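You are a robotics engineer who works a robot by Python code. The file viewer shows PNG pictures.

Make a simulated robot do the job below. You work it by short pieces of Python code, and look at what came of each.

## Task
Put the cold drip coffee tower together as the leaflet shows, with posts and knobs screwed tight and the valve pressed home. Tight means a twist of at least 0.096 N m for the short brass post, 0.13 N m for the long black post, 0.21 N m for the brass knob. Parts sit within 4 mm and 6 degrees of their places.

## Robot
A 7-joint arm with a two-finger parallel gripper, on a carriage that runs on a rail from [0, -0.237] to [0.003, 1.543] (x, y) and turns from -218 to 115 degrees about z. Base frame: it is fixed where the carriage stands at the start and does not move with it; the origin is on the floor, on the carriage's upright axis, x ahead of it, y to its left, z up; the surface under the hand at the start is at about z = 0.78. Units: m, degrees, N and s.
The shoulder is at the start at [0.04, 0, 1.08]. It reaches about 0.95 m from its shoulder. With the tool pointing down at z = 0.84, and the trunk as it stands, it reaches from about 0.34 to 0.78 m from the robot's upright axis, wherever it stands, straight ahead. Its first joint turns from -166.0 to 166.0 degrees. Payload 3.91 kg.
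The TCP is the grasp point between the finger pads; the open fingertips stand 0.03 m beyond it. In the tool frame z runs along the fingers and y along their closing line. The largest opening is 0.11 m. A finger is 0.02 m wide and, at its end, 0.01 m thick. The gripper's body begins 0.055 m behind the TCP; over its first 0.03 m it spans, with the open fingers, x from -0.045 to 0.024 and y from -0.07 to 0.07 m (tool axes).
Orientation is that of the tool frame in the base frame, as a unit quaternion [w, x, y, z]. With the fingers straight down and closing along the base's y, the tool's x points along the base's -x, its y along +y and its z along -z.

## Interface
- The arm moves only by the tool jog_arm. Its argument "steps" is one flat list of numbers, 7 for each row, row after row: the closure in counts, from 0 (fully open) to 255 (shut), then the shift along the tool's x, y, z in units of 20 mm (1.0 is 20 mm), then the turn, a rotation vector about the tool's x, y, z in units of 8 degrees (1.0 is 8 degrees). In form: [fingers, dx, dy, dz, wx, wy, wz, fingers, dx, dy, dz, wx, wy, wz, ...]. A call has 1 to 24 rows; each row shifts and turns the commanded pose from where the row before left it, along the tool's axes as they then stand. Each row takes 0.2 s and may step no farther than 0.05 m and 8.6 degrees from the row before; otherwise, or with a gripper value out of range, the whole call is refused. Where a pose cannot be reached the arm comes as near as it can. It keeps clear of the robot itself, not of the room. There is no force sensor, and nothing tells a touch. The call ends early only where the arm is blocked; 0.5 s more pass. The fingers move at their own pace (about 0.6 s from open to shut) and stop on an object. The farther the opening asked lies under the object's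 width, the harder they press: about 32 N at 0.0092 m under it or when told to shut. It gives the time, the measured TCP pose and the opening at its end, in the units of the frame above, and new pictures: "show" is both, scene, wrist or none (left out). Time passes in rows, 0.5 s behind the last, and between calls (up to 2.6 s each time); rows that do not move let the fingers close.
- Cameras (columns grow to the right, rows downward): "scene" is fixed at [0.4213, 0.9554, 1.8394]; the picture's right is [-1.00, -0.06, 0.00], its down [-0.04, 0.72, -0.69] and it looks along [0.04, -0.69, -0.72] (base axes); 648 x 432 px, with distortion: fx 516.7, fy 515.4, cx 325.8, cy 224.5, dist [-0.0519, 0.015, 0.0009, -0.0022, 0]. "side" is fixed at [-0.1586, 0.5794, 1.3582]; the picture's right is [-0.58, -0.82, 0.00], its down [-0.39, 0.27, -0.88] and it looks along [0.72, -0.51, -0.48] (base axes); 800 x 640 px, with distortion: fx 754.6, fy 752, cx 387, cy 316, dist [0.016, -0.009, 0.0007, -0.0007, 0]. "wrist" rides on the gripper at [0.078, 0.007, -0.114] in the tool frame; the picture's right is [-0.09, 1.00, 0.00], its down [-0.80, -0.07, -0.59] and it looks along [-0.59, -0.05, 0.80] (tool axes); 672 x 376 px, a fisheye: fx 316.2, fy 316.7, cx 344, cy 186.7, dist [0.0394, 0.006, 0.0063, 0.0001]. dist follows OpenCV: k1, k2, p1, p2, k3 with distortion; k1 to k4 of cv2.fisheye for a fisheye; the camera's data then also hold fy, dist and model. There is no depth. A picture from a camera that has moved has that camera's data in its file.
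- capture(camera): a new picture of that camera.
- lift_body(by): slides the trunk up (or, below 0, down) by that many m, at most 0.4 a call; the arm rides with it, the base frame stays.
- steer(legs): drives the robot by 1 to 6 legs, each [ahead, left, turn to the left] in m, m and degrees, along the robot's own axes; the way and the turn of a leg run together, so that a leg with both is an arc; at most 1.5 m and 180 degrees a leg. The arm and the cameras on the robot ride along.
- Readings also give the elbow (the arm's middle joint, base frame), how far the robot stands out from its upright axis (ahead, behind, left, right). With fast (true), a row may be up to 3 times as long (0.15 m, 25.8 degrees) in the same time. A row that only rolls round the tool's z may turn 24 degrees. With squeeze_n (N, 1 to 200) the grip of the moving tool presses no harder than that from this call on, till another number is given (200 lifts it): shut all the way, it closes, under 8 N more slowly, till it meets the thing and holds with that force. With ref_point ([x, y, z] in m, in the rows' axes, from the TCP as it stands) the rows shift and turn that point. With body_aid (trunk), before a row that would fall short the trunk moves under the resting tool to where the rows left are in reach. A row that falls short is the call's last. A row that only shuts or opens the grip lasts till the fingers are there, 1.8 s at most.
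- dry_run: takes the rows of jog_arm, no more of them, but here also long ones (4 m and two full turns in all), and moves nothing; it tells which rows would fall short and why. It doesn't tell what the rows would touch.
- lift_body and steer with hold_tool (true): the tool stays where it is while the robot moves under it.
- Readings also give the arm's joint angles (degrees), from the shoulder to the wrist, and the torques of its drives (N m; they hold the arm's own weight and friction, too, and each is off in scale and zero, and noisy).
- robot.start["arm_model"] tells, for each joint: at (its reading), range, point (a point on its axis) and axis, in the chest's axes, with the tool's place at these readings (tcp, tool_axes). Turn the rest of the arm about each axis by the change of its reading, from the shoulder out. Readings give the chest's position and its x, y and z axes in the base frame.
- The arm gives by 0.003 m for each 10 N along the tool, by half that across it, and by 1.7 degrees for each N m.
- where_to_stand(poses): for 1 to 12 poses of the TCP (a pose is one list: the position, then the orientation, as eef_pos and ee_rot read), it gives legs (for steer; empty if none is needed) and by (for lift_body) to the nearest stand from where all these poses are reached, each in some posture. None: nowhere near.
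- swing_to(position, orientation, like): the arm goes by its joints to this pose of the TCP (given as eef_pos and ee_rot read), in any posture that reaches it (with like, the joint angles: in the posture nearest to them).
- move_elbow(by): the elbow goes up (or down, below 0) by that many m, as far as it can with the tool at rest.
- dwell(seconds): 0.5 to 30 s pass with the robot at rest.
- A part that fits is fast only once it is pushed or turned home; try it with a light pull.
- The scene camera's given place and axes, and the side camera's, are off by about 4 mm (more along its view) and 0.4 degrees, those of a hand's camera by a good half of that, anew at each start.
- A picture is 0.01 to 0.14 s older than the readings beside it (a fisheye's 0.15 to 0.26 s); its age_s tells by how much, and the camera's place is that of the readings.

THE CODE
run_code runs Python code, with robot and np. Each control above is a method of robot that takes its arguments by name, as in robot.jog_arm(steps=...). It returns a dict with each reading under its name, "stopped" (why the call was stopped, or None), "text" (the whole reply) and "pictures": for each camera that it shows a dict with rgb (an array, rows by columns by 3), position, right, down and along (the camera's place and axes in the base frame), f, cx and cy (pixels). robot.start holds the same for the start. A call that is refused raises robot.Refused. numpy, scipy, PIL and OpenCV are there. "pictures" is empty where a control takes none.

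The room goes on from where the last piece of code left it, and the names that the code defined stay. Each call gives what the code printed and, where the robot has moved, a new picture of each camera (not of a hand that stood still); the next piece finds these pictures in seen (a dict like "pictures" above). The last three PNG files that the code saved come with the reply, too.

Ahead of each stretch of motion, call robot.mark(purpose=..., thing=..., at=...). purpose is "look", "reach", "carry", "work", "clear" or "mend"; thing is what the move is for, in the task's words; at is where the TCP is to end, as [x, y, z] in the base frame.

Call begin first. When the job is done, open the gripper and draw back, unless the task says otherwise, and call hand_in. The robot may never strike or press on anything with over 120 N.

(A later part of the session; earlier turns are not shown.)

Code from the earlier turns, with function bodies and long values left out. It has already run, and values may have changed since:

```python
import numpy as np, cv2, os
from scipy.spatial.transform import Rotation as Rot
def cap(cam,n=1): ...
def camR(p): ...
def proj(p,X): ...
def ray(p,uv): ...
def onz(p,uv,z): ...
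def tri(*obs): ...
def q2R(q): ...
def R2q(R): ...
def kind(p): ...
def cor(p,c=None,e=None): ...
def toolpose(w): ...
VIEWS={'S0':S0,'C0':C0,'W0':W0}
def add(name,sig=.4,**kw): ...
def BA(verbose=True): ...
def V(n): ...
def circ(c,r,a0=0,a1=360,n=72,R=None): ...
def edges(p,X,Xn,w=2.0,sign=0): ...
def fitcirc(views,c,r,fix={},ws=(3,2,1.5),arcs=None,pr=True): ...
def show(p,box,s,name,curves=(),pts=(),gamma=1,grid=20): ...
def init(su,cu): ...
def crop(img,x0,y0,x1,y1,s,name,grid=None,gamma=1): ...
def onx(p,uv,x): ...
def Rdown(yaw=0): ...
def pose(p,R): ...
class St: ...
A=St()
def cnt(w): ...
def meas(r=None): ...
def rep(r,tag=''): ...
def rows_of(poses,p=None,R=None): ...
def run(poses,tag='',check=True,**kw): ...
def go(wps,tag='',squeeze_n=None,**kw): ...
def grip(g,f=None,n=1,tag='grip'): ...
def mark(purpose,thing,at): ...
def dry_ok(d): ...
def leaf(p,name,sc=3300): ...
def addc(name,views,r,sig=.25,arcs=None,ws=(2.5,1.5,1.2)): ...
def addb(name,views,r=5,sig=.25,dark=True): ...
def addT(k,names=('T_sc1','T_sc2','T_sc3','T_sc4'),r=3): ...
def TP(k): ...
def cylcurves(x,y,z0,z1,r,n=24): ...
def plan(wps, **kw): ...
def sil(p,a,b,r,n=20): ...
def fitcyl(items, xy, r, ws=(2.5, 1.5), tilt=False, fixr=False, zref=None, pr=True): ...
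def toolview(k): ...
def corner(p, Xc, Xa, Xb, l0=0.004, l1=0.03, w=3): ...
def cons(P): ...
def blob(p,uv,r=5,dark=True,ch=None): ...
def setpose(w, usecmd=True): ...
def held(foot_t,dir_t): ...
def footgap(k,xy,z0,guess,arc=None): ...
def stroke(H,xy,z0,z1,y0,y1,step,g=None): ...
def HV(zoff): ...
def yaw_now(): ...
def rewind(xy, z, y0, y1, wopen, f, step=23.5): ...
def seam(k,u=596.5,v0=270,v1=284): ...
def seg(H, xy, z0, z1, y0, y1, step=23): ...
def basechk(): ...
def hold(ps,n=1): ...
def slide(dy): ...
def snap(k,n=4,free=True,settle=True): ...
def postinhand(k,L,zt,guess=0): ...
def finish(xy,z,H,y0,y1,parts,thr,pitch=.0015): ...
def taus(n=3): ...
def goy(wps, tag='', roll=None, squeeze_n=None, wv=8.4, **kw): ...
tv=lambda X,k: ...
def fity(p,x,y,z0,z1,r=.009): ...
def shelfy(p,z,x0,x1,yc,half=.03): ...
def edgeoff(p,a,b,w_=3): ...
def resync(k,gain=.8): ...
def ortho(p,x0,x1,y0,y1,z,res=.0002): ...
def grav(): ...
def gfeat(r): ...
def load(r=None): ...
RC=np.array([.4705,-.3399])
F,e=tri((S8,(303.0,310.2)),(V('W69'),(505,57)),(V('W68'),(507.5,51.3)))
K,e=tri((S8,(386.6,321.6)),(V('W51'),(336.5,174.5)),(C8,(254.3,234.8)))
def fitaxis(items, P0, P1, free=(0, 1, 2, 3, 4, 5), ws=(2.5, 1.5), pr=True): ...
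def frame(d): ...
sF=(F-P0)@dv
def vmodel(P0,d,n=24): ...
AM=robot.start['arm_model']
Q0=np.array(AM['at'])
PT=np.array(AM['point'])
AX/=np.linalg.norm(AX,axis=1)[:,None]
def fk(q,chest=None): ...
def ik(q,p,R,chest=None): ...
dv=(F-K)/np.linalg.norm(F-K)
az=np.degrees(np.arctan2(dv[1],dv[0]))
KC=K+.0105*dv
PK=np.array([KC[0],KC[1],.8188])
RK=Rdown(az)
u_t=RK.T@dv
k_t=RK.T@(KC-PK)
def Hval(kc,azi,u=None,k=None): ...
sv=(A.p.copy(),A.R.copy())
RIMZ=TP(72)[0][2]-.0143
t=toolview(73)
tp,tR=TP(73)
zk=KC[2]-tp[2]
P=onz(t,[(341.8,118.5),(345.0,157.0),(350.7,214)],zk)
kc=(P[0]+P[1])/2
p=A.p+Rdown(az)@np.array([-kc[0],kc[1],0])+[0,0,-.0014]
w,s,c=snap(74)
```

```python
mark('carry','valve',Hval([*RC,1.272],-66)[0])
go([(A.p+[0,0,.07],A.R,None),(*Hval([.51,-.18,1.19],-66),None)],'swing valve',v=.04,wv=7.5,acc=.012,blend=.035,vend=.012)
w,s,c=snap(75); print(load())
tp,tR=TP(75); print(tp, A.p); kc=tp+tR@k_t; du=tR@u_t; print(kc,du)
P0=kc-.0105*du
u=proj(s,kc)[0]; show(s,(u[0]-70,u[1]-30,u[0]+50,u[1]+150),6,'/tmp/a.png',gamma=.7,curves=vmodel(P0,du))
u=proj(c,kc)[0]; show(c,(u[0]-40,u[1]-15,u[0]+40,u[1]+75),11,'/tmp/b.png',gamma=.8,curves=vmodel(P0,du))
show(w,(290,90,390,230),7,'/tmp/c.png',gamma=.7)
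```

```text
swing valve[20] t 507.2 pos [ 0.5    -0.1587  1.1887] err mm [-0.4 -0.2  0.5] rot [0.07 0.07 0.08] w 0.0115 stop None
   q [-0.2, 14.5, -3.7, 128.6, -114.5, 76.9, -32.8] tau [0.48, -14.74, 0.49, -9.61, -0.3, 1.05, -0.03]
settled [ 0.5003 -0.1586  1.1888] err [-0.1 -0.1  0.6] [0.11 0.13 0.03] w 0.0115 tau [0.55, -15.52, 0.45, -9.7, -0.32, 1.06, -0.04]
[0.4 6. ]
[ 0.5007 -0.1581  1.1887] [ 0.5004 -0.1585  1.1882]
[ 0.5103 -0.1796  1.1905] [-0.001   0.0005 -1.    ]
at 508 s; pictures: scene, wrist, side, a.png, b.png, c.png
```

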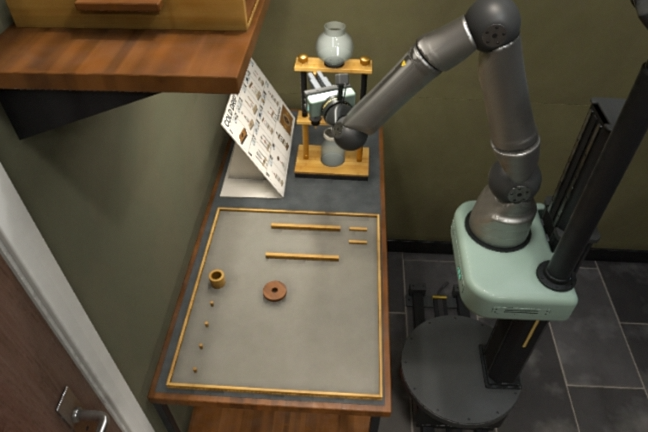

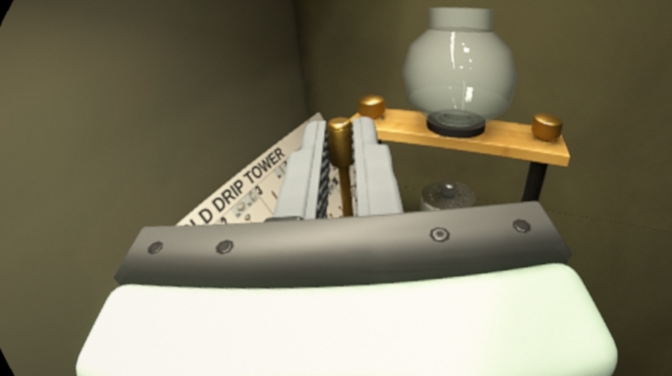

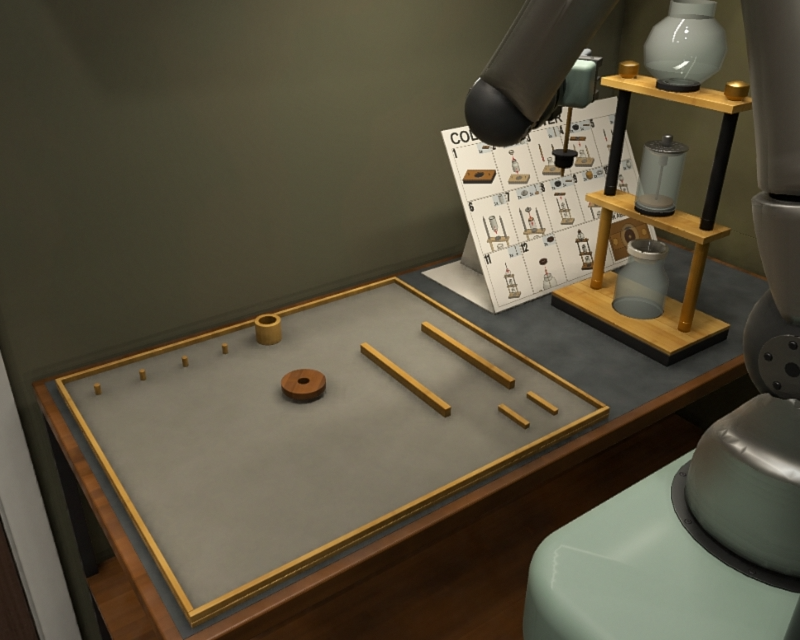

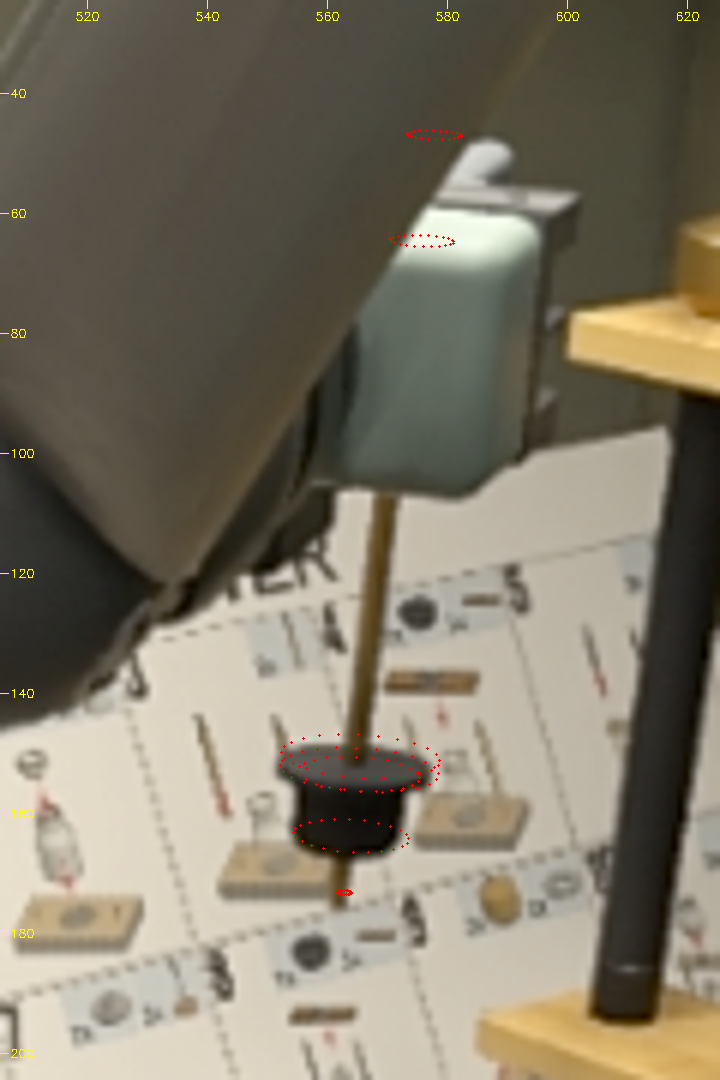

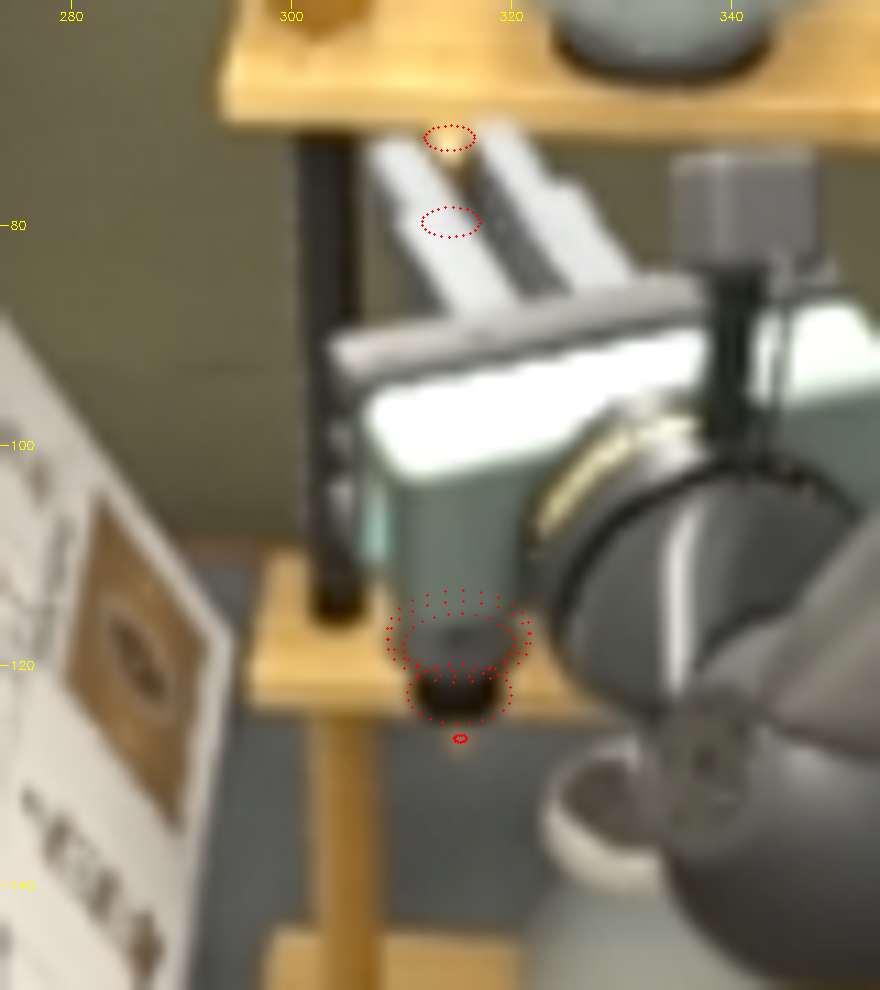

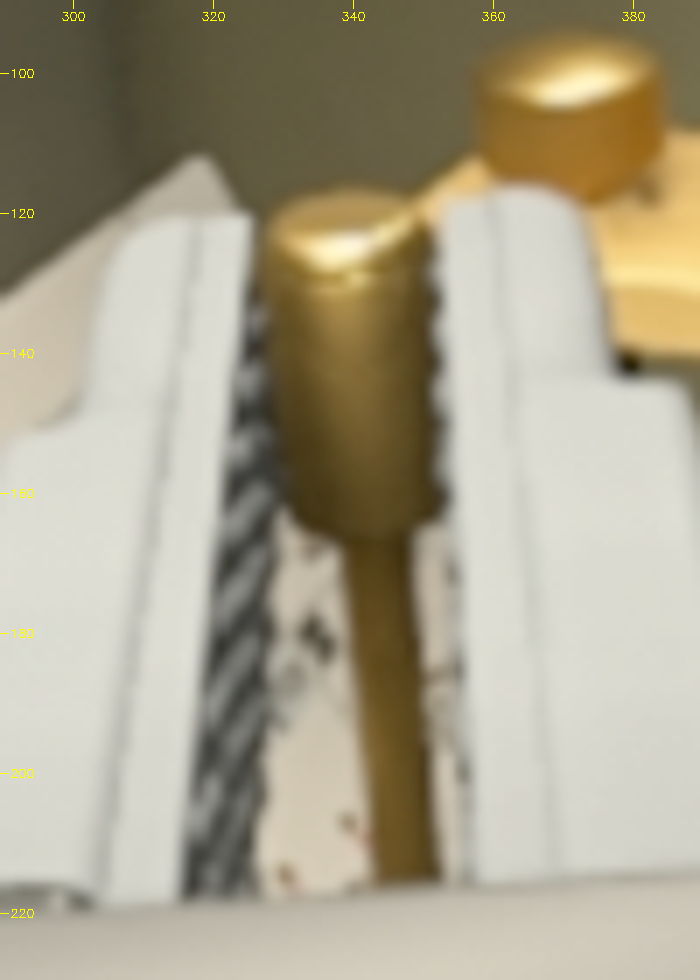

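```python
S8=cor(cap('side',12)); C8=cor(cap('scene',12)); w=V('W75')
fl=fitcirc([S8],[*(P0+sF*du)[:2],1.069],.0168,fix={'x':(P0+sF*du)[0]},arcs=[(-130,40)],ws=(2,1.5,1)); print(proj(S8,fl[:3]))
print('plug side',fity(S8,*(P0+sF*du)[:2],1.056,1.063,.0127),'stem',fity(S8,*(P0+sF*du)[:2],1.08,1.125,.0025),'plug scene',fity(C8,*(P0+sF*du)[:2],1.056,1.06,.0127))
show(S8,(545,140,585,185),22,'/tmp/a.png',gamma=.6,curves=[circ(fl[:3],fl[3],n=24)])
show(C8,(302,108,328,135),36,'/tmp/b.png',gamma=.8)
nk=fitcyl([(w,1.232,1.243),(S8,1.232,1.243),(C8,1.232,1.243)],RC,.027,ws=(4,2.5,1.5))
bd=fitcyl([(w,1.186,1.192),(S8,1.186,1.192),(C8,1.186,1.192)],RC,.05,ws=(4,2.5,1.5))
rr=fitcyl([(w,1.1405,1.146),(S8,1.1405,1.146)],RC,.0279,ws=(4,2.5,1.5))
show(w,(390,0,530,150),7,'/tmp/c.png',gamma=.8,curves=[circ([*nk[:2],RIMZ],.0282,n=36),circ([*rr[:2],1.147],.0279,n=36),circ([*rr[:2],1.149],.0155,n=36)])
```

```text
[ 0.5102 -0.1777  1.069   0.017 ] n 70 med 0.13
[[564.443  152.0541]]
plug side (array([-0.35, -0.04]), array([-1.24, -0.16])) stem (array([-0.95, -0.11]), array([-0.63, -0.08])) plug scene (array([ 0.11, -0.  ]), array([-0.47,  0.  ]))
cyl [ 0.4741 -0.3451  0.028 ] [0. 0.] n 75 med 0.13
cyl [ 0.4698 -0.3301  0.0453] [0. 0.] n 120 med 0.15
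cyl [ 0.4703 -0.3391  0.0278] [0. 0.] n 79 med 0.1
at 508 s; pictures: a.png, b.png, c.png
```

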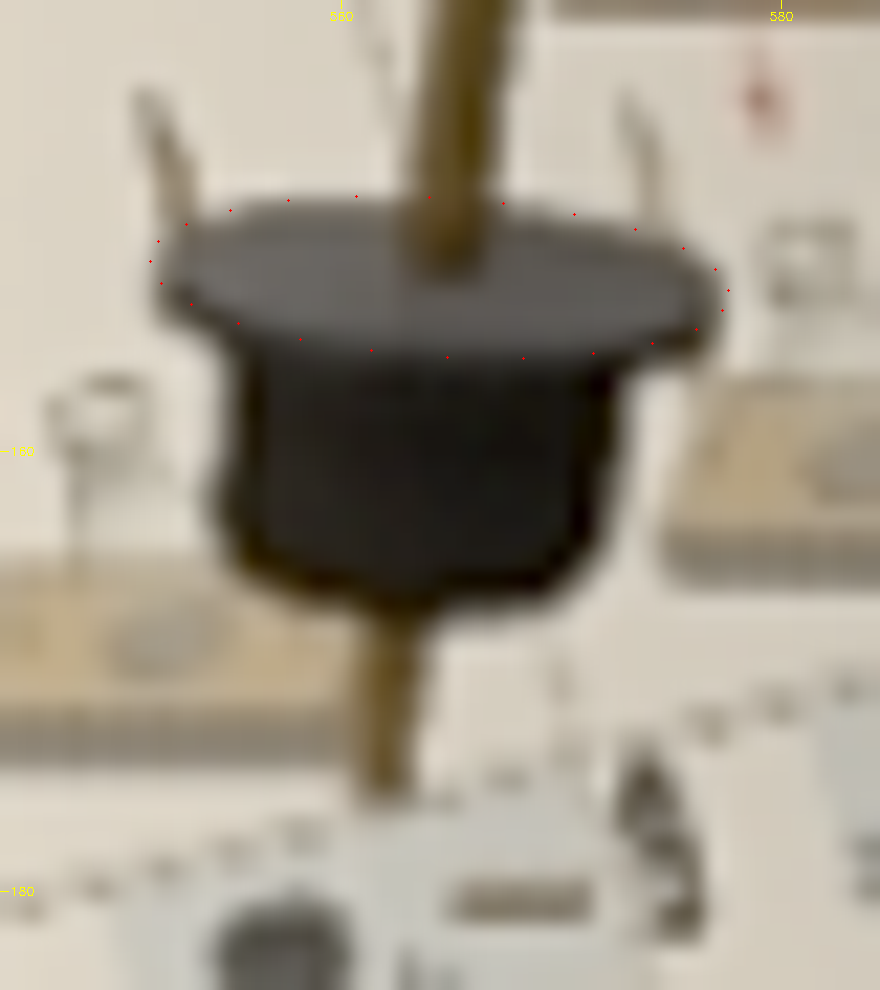

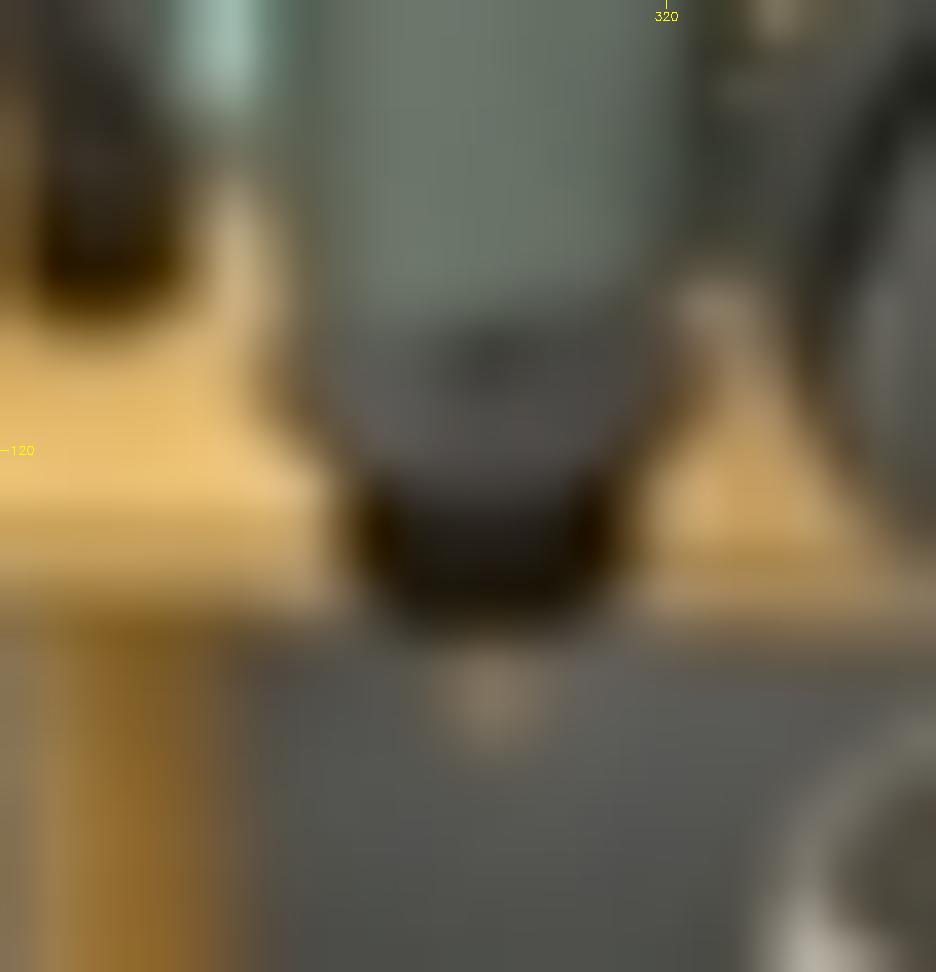

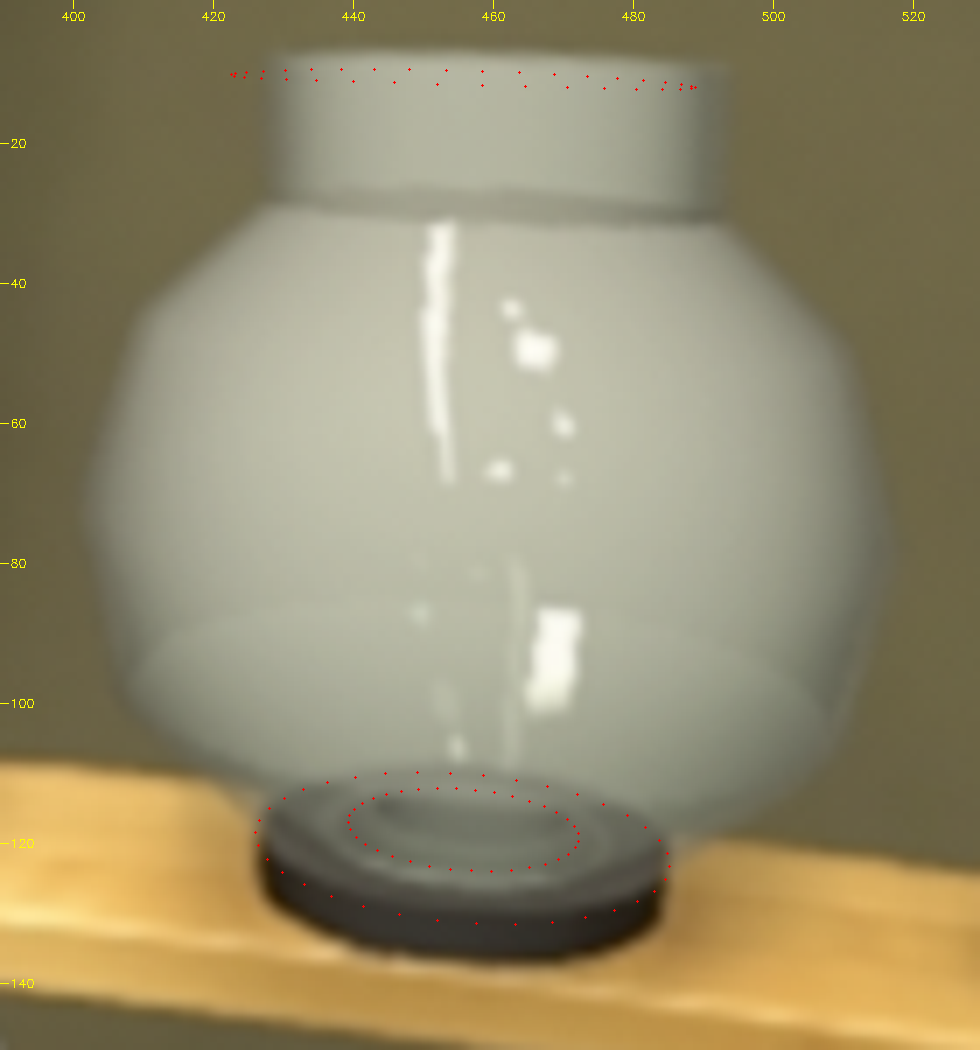

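```python
for z_,uv in ((1.24,(460.4,18)),(1.19,(459.3,75)),(1.147,(456,121))):
    print(z_,proj(w,[.4703,-.3395,z_]),uv)
print('side neck',fity(S8,*RC,1.232,1.243,.0275),'scene neck',fity(C8,*RC,1.232,1.243,.0275))
print('side body',fity(S8,*RC,1.188,1.192,.05),'scene body',fity(C8,*RC,1.186,1.192,.05),'ring',fity(S8,*RC,1.141,1.146,.0279),fity(C8,*RC,1.143,1.146,.0279))
Fm=P0+sF*du+[.00045,.0011,-.0015]
kc_t=k_t.copy(); u2=tR.T@(Fm-kc); LF=np.linalg.norm(u2); u2/=LF; print(u2,LF)
HV_=lambda kc_,a=-66:Hval(kc_,a,u2,kc_t)
SP=np.array([.4703,-.3396])
wps=[(*HV_([.49,-.22,1.40]),None),(*HV_([.476,-.29,1.43]),None),(*HV_([*SP,1.43]),None),(*HV_([*SP,1.38]),None),(*HV_([*SP,1.315]),None)]
ps=plan(wps,v=.035,acc=.012,blend=.02,vend=.008); print(len(ps),robot.dry_run(steps=rows_of(ps))['text'])
q=np.array(A.r['joint angles'])
for p_,R_,g in ps:
    q,e=ik(q,p_,R_); pts=fk(q)[2]; tip=p_+R_@(kc_t+u2*(LF+.035)); print(np.round(tip,3),round(np.hypot(*(tip[:2]-SP)),3),np.round(q),'cam',np.round(p_+R_@[.1,0,-.114],2))
```

```text
1.24 [[459.3496  17.502 ]] (460.4, 18)
1.19 [[458.0448  74.5406]] (459.3, 75)
1.147 [[455.6257 119.6276]] (456, 121)
side neck (array([-0.28, -0.05]), array([0.33, 0.07])) scene neck (array([ 1.91, -0.01]), array([-0.78, -0.02]))
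side body (array([-1.08, -0.17]), array([1.12, 0.24])) scene body (array([ 1.87, -0.03]), array([-1.46, -0.05])) ring (array([-0.21, -0.04]), array([-0.27, -0.05])) (array([ 0.31, -0.  ]), array([0.7 , 0.02]))
[-0.9965 -0.0071 -0.0828] 0.12130228509659587
17 every row is in reach
[ 0.51  -0.18   1.042] 0.164 [  -0.   13.   -4.  129. -114.   76.  -34.] cam [ 0.45 -0.05  1.29]
[ 0.508 -0.184  1.061] 0.16 [   0.   11.   -4.  128. -114.   75.  -37.] cam [ 0.45 -0.05  1.31]
[ 0.505 -0.19   1.091] 0.154 [   1.    7.   -4.  127. -114.   72.  -41.] cam [ 0.45 -0.06  1.34]
[ 0.502 -0.196  1.124] 0.147 [   1.    4.   -5.  125. -113.   70.  -46.] cam [ 0.44 -0.06  1.37]
[ 0.498 -0.203  1.157] 0.14 [   2.    1.   -5.  122. -112.   67.  -52.] cam [ 0.44 -0.07  1.4 ]
[ 0.495 -0.209  1.19 ] 0.133 [   2.   -2.   -6.  119. -110.   65.  -57.] cam [ 0.44 -0.08  1.43]
[ 0.492 -0.216  1.223] 0.126 [   3.   -4.   -6.  116. -109.   62.  -62.] cam [ 0.43 -0.08  1.47]
[ 0.488 -0.232  1.248] 0.109 [   4.   -5.   -7.  113. -108.   59.  -66.] cam [ 0.43 -0.1   1.49]
[ 0.482 -0.262  1.262] 0.079 [   6.   -5.  -10.  111. -109.   54.  -67.] cam [ 0.42 -0.13  1.51]
[ 0.476 -0.293  1.272] 0.047 [   8.   -5.  -13.  109. -110.   49.  -67.] cam [ 0.42 -0.16  1.52]
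[ 0.472 -0.325  1.273] 0.014 [  10.   -3.  -15.  107. -113.   45.  -65.] cam [ 0.41 -0.19  1.52]
[ 0.47  -0.34   1.254] 0.0 [  11.   -2.  -17.  109. -117.   44.  -60.] cam [ 0.41 -0.21  1.5 ]
[ 0.47 -0.34  1.22] 0.0 [  11.   -1.  -17.  113. -122.   46.  -53.] cam [ 0.41 -0.21  1.46]
[ 0.47  -0.34   1.193] 0.0 [  11.    1.  -17.  116. -125.   48.  -47.] cam [ 0.41 -0.21  1.44]
[ 0.47  -0.34   1.174] 0.0 [  11.    2.  -17.  118. -127.   50.  -44.] cam [ 0.41 -0.21  1.42]
[ 0.47  -0.34   1.163] 0.0 [  11.    3.  -17.  119. -128.   51.  -42.] cam [ 0.41 -0.21  1.41]
[ 0.47  -0.34   1.159] 0.0 [  12.    3.  -17.  120. -129.   51.  -41.] cam [ 0.41 -0.21  1.4 ]
at 508 s; pictures: scene, wrist, side
```

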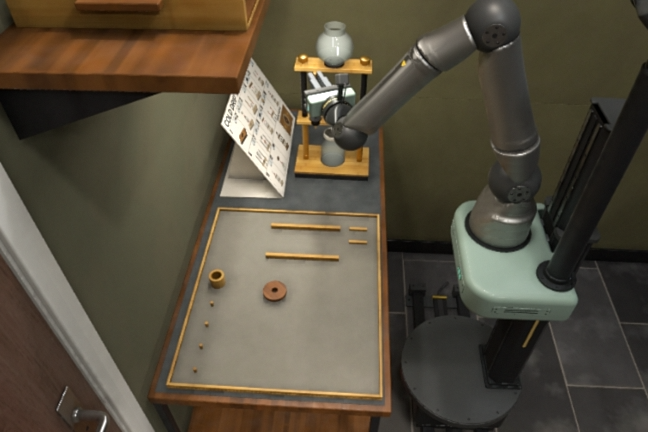

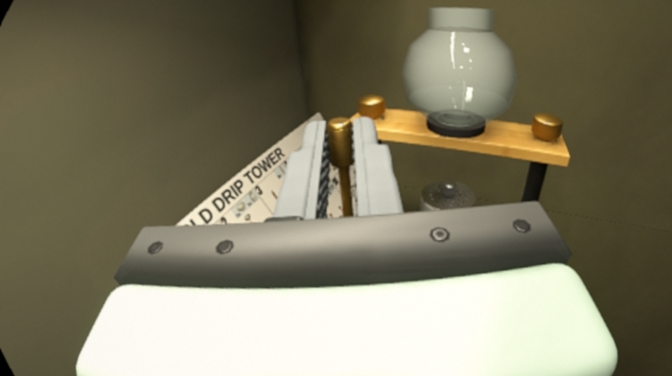

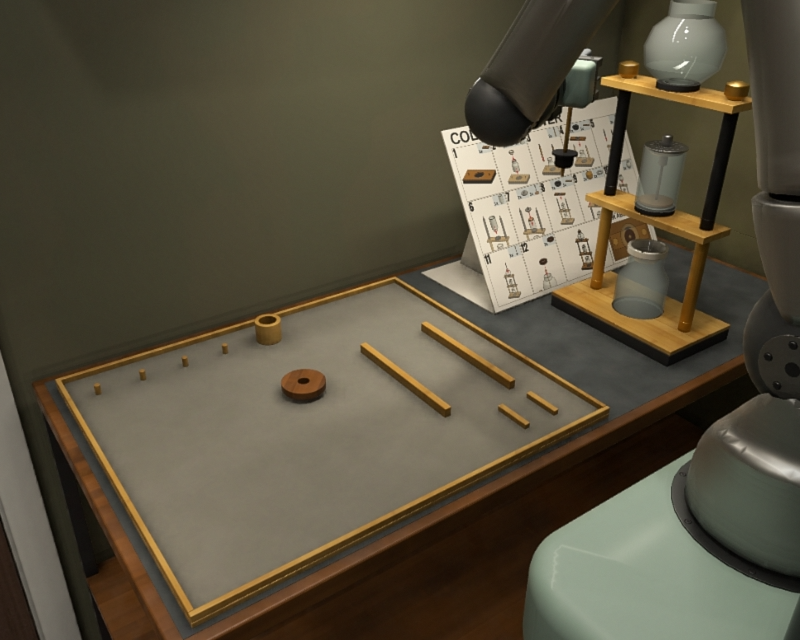

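```python
wps=[(*HV_([.49,-.22,1.40]),None),(*HV_([.476,-.29,1.428]),None),(*HV_([*SP,1.428]),None),(*HV_([*SP,1.392]),None)]
go(wps,'valve over globe',v=.035,acc=.012,blend=.018,vend=.008)
w,s,c=snap(76,n=8,settle=False); print(load())
tp,tR=TP(76); print(tp, A.p); kc=tp+tR@kc_t; du=tR@u2; print(kc,du,kc+LF*du)
P0=kc-.0105*du; sF=LF+.0105
show(c,(310,0,360,50),18,'/tmp/b.png',gamma=.8,curves=vmodel(P0,du)[2:]+[circ([*SP,1.248],.0282,n=36)])
show(s,(650,0,740,50),12,'/tmp/a.png',gamma=.8,curves=vmodel(P0,du)[2:])
```

```text
valve over globe[15] t 511.2 pos [ 0.4601 -0.3163  1.3917] err mm [-0.6  1.8  1.7] rot [-0.29 -0.16 -0.07] w 0.0115 stop None
   q [11.2, -0.9, -16.4, 110.8, -119.6, 45.4, -55.8] tau [0.78, -10.66, 0.88, -12.88, -0.53, 0.72, 0.01]
[6.5 8.3]
[ 0.4608 -0.3174  1.3908] [ 0.4607 -0.3181  1.39  ]
[ 0.4704 -0.3389  1.3929] [ 0.0012 -0.0041 -1.    ] [ 0.4705 -0.3394  1.2716]
at 511 s; pictures: scene, wrist, side, b.png, a.png
```

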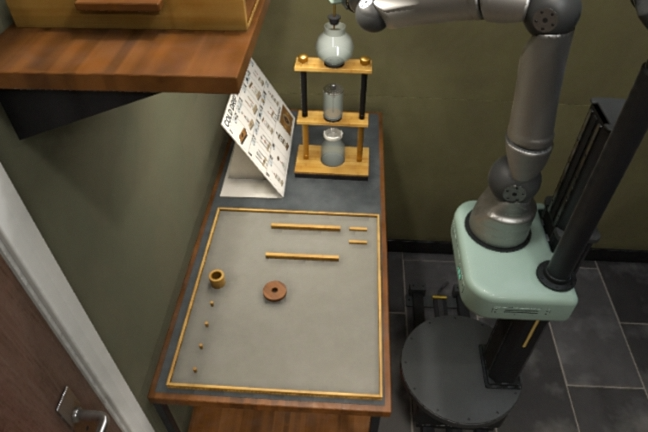

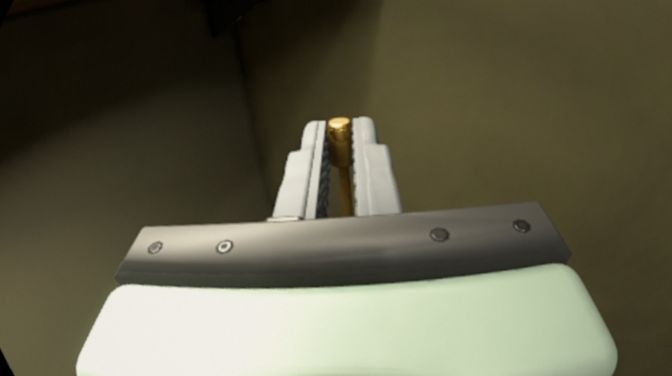

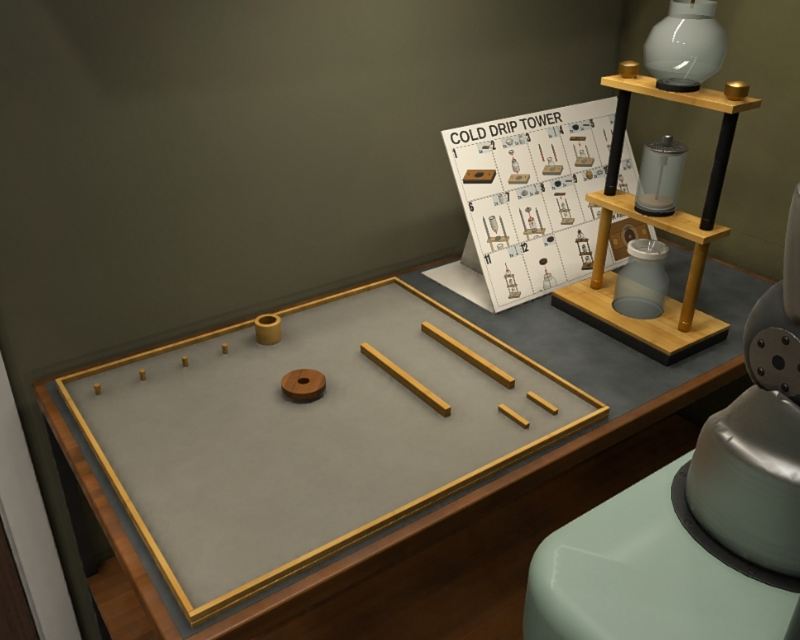

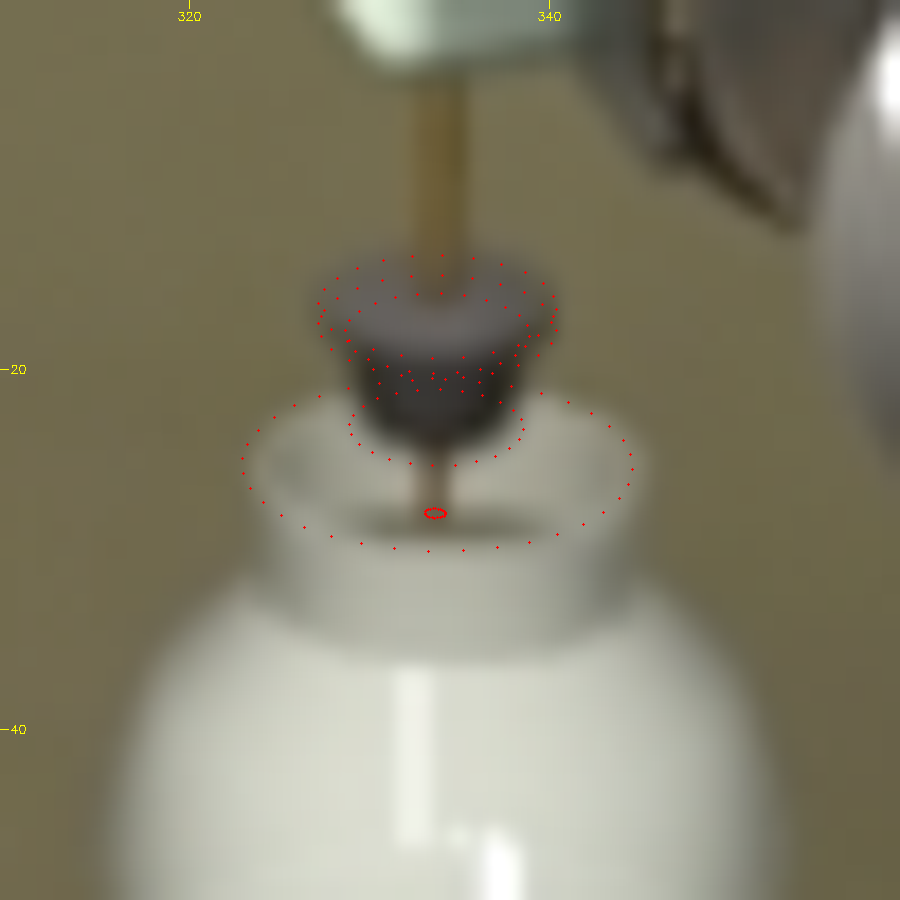

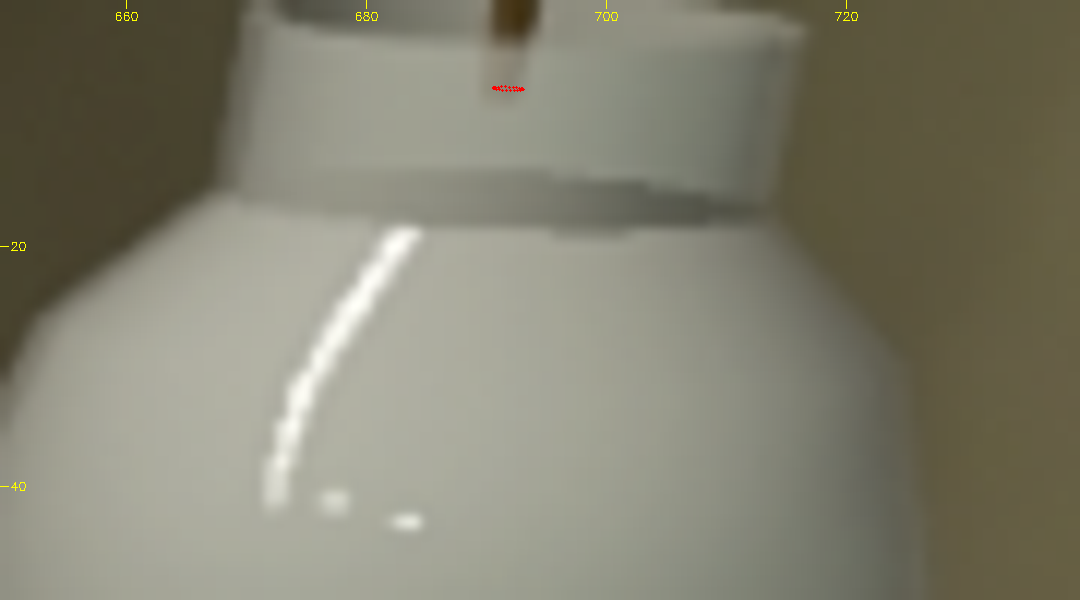

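```python
go([(*HV_([*SP,1.297]),None)],'valve down',v=.018,acc=.008,vend=.004)
w,s,c=snap(77,n=10); T0=np.array(A.r['joint torques'])
tp,tR=TP(77); print(tp, A.p); kc=tp+tR@kc_t; du=tR@u2; print(kc,du,kc+LF*du)
P0=kc-.0105*du
def boost(p,ref,box,g=3):
    q=dict(p); q['rgb']=np.clip(128+g*(p['rgb'].astype(float)-ref['rgb'].astype(float)*p['rgb'][box[1]:box[3],box[0]:box[2]].mean()/ref['rgb'][box[1]:box[3],box[0]:box[2]].mean()),0,255).astype(np.uint8); return q
show(s,(640,35,720,105),13,'/tmp/a.png',gamma=1,curves=vmodel(P0,du,12)[2:])
show(c,(312,35,356,72),22,'/tmp/b.png',gamma=1.3,curves=vmodel(P0,du,12)[2:])
show(w,(240,60,440,230),5,'/tmp/c.png',gamma=.8,curves=[circ([*SP,1.248],.0282,n=36)])
```

```text
valve down[9] t 513.3 pos [ 0.4613 -0.3178  1.2949] err mm [ 0.6  0.3 -0.1] rot [-0.28 -0.17 -0.21] w 0.0115 stop None
   q [11.9, 4.8, -16.8, 120.9, -130.5, 53.1, -37.7] tau [0.36, -12.49, 0.76, -11.85, -0.3, 1.02, -0.07]
settled [ 0.4614 -0.3177  1.295 ] err [ 0.7  0.4 -0. ] [-0.35 -0.12 -0.14] w 0.0115 tau [0.56, -12.8, 0.59, -12.08, -0.35, 1.07, -0.03]
[ 0.4614 -0.318   1.2958] [ 0.4607 -0.3181  1.295 ]
[ 0.471  -0.3395  1.2978] [ 0.0014 -0.0049 -1.    ] [ 0.4712 -0.3401  1.1765]
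at 514 s; pictures: scene, wrist, side, a.png, b.png, c.png
```

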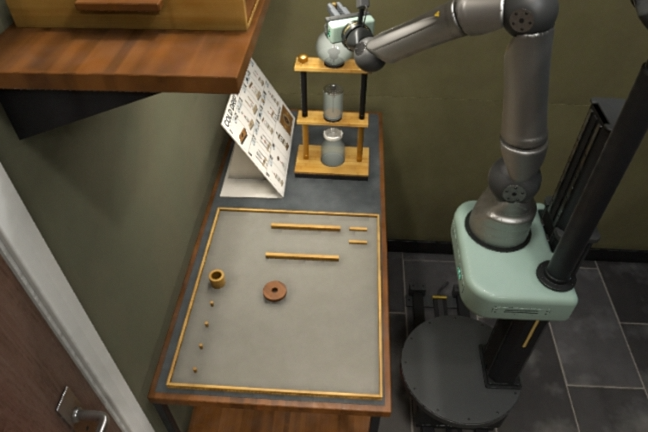

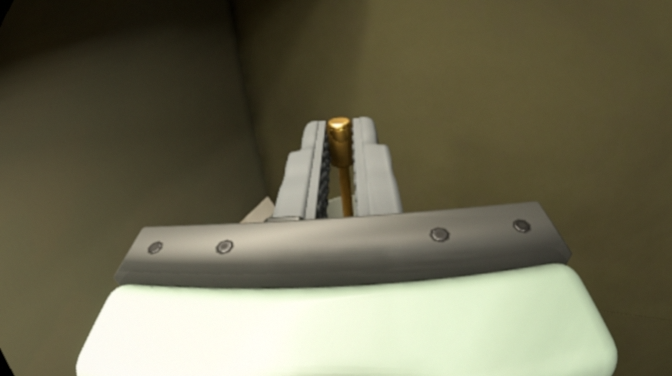

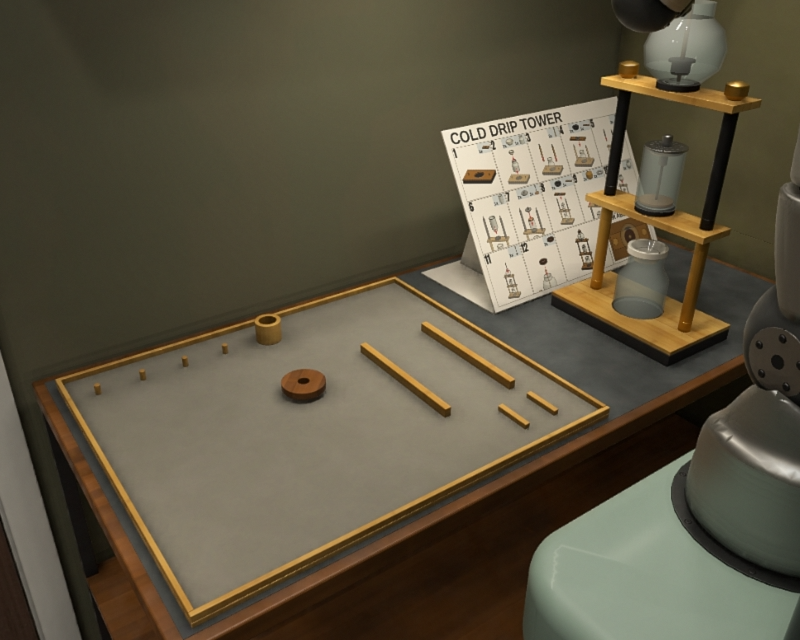

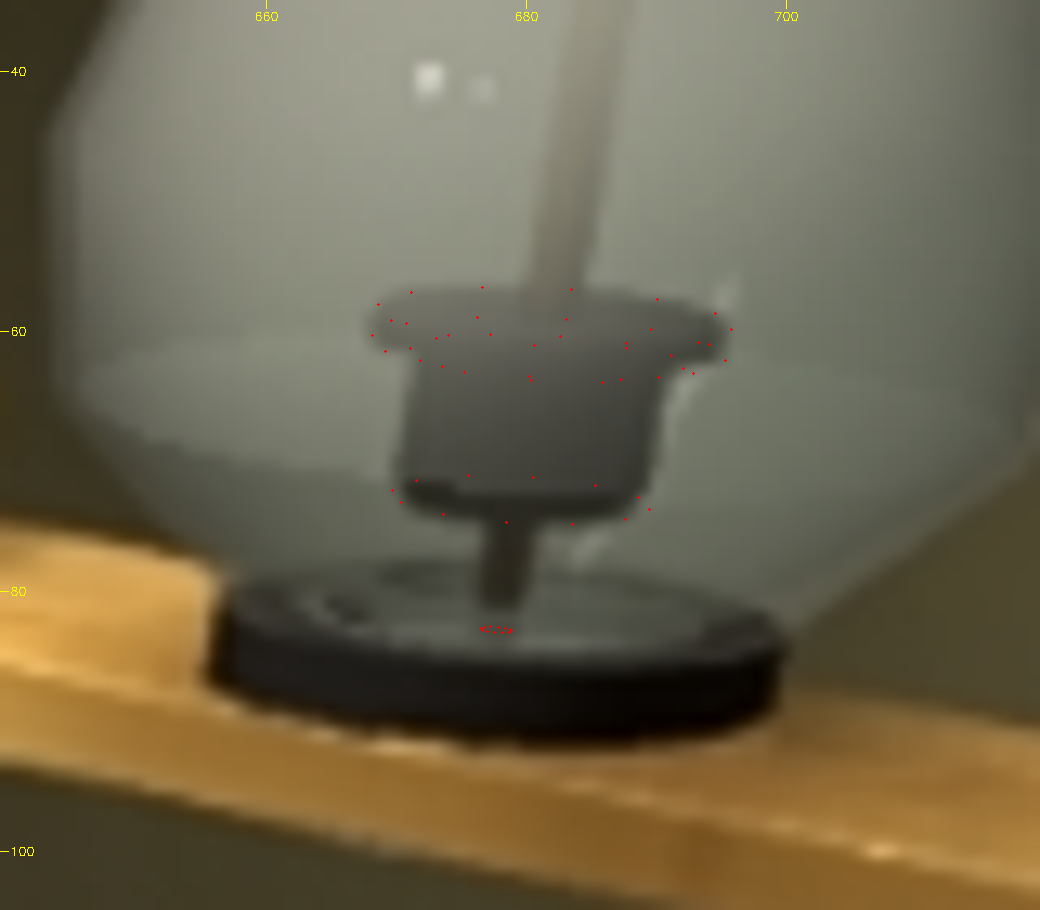

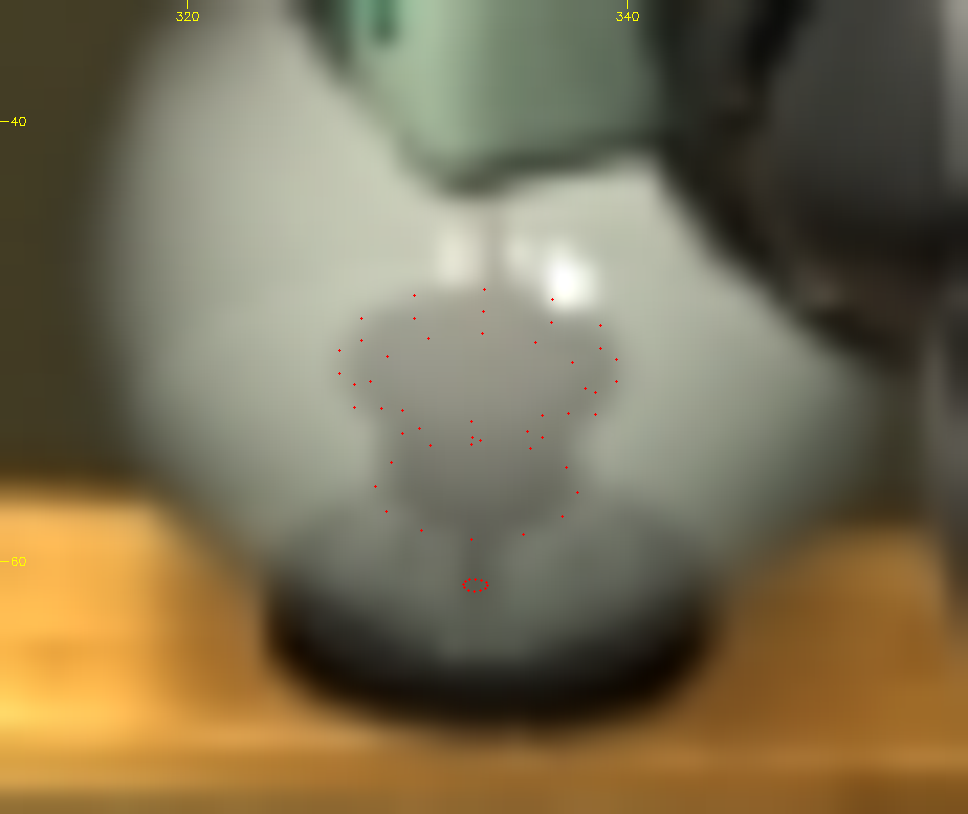

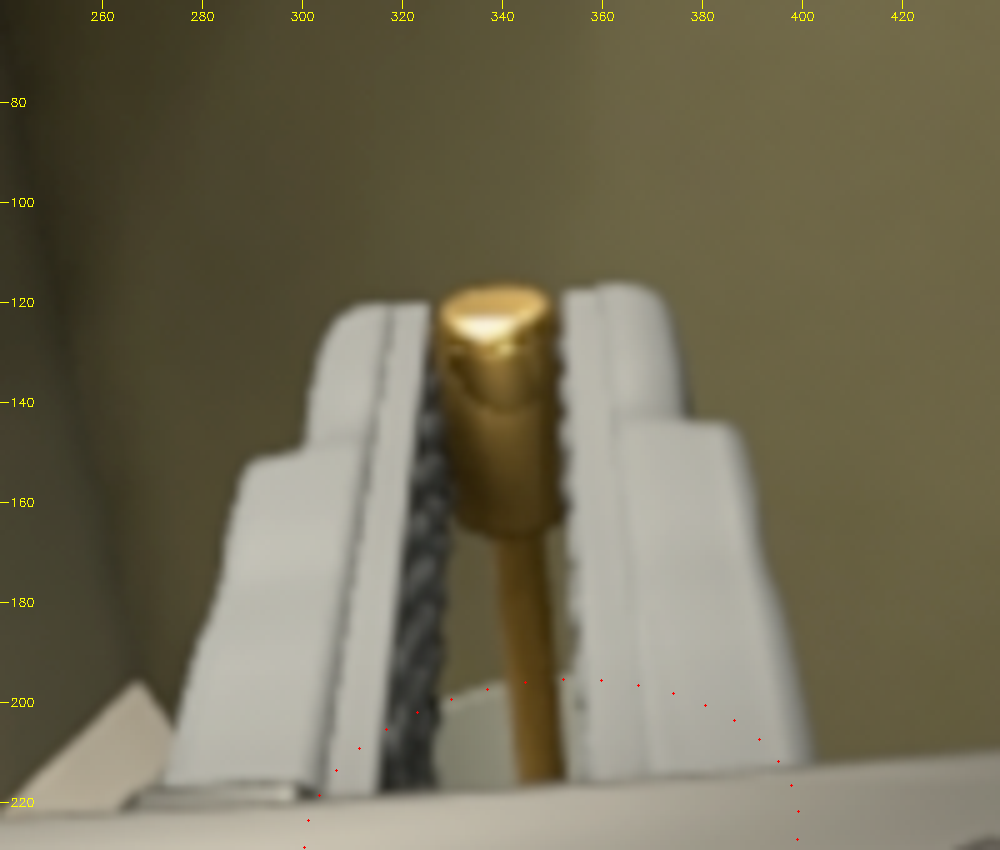

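```python
T76=np.array(VIEWS['W76']['r']['joint torques']); z77=A.p[2]
def force(r=None):
    r=r or A.r; p_,R_,pts,axs=fk(r['joint angles']); kcw=p_+R_@kc_t
    J=np.cross(axs,kcw-pts); d=np.array(r['joint torques'])-(T0+(T76-T0)*(r['eef_pos'][2]-z77)/.096)
    W_=1/np.array([.3,.35,.2,.3,.06,.06,.03]); Fx=np.linalg.lstsq(J*W_[:,None],-d*W_,rcond=None)[0]
    return np.round(Fx,1), round(float(-(J[:,2]*W_)@(d*W_)/((J[:,2]*W_)@(J[:,2]*W_))),1)
SP2=SP+[-.0009,.0005]
mark('work','valve',HV_([*SP2,1.272])[0])
go([(*HV_([*SP2,1.292]),None),(*HV_([*SP2,1.283]),None)],'plug in',v=.004,acc=.003,vend=.003,blend=.001); f1=force(); print(f1)
if abs(f1[1])<10:
    go([(*HV_([*SP2,1.275]),None)],'plug in',v=.004,acc=.003,vend=.003); print(force())
w,s,c=snap(78,n=8,settle=False)
tp,tR=TP(78); kc=tp+tR@kc_t; du=tR@u2; print(kc,du,kc+LF*du); P0=kc-.0105*du
show(s,(640,45,720,125),12,'/tmp/a.png',gamma=.8,curves=vmodel(P0,du,12)[2:])
show(w,(240,60,440,230),5,'/tmp/c.png',gamma=.8,curves=[circ([*SP,1.248],.0282,n=36)])
```

```text
plug in[5] t 515.0 pos [ 0.4595 -0.3171  1.2815] err mm [-0.3  0.5  0.5] rot [-0.46 -0.15 -0.26] w 0.0115 stop None
   q [12.0, 5.7, -16.8, 122.2, -131.6, 54.3, -35.5] tau [0.75, -12.21, 0.65, -11.63, -0.39, 1.16, 0.04]
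(array([-0.2,  0.1,  0.1]), 0.1)
plug in[4] t 516.2 pos [ 0.4607 -0.3166  1.2733] err mm [0.9 1.  0.3] rot [-0.26  0.01 -0.15] w 0.0115 stop None
   q [12.1, 6.5, -16.8, 122.8, -132.2, 55.1, -34.2] tau [0.53, -12.97, 0.63, -11.47, -0.24, 0.83, -0.02]
(array([-0.6,  0.4,  1.2]), 1.3)
[ 0.4701 -0.3386  1.2756] [ 0.0003 -0.0041 -1.    ] [ 0.4702 -0.3391  1.1543]
at 516 s; pictures: scene, wrist, side, a.png, c.png
```

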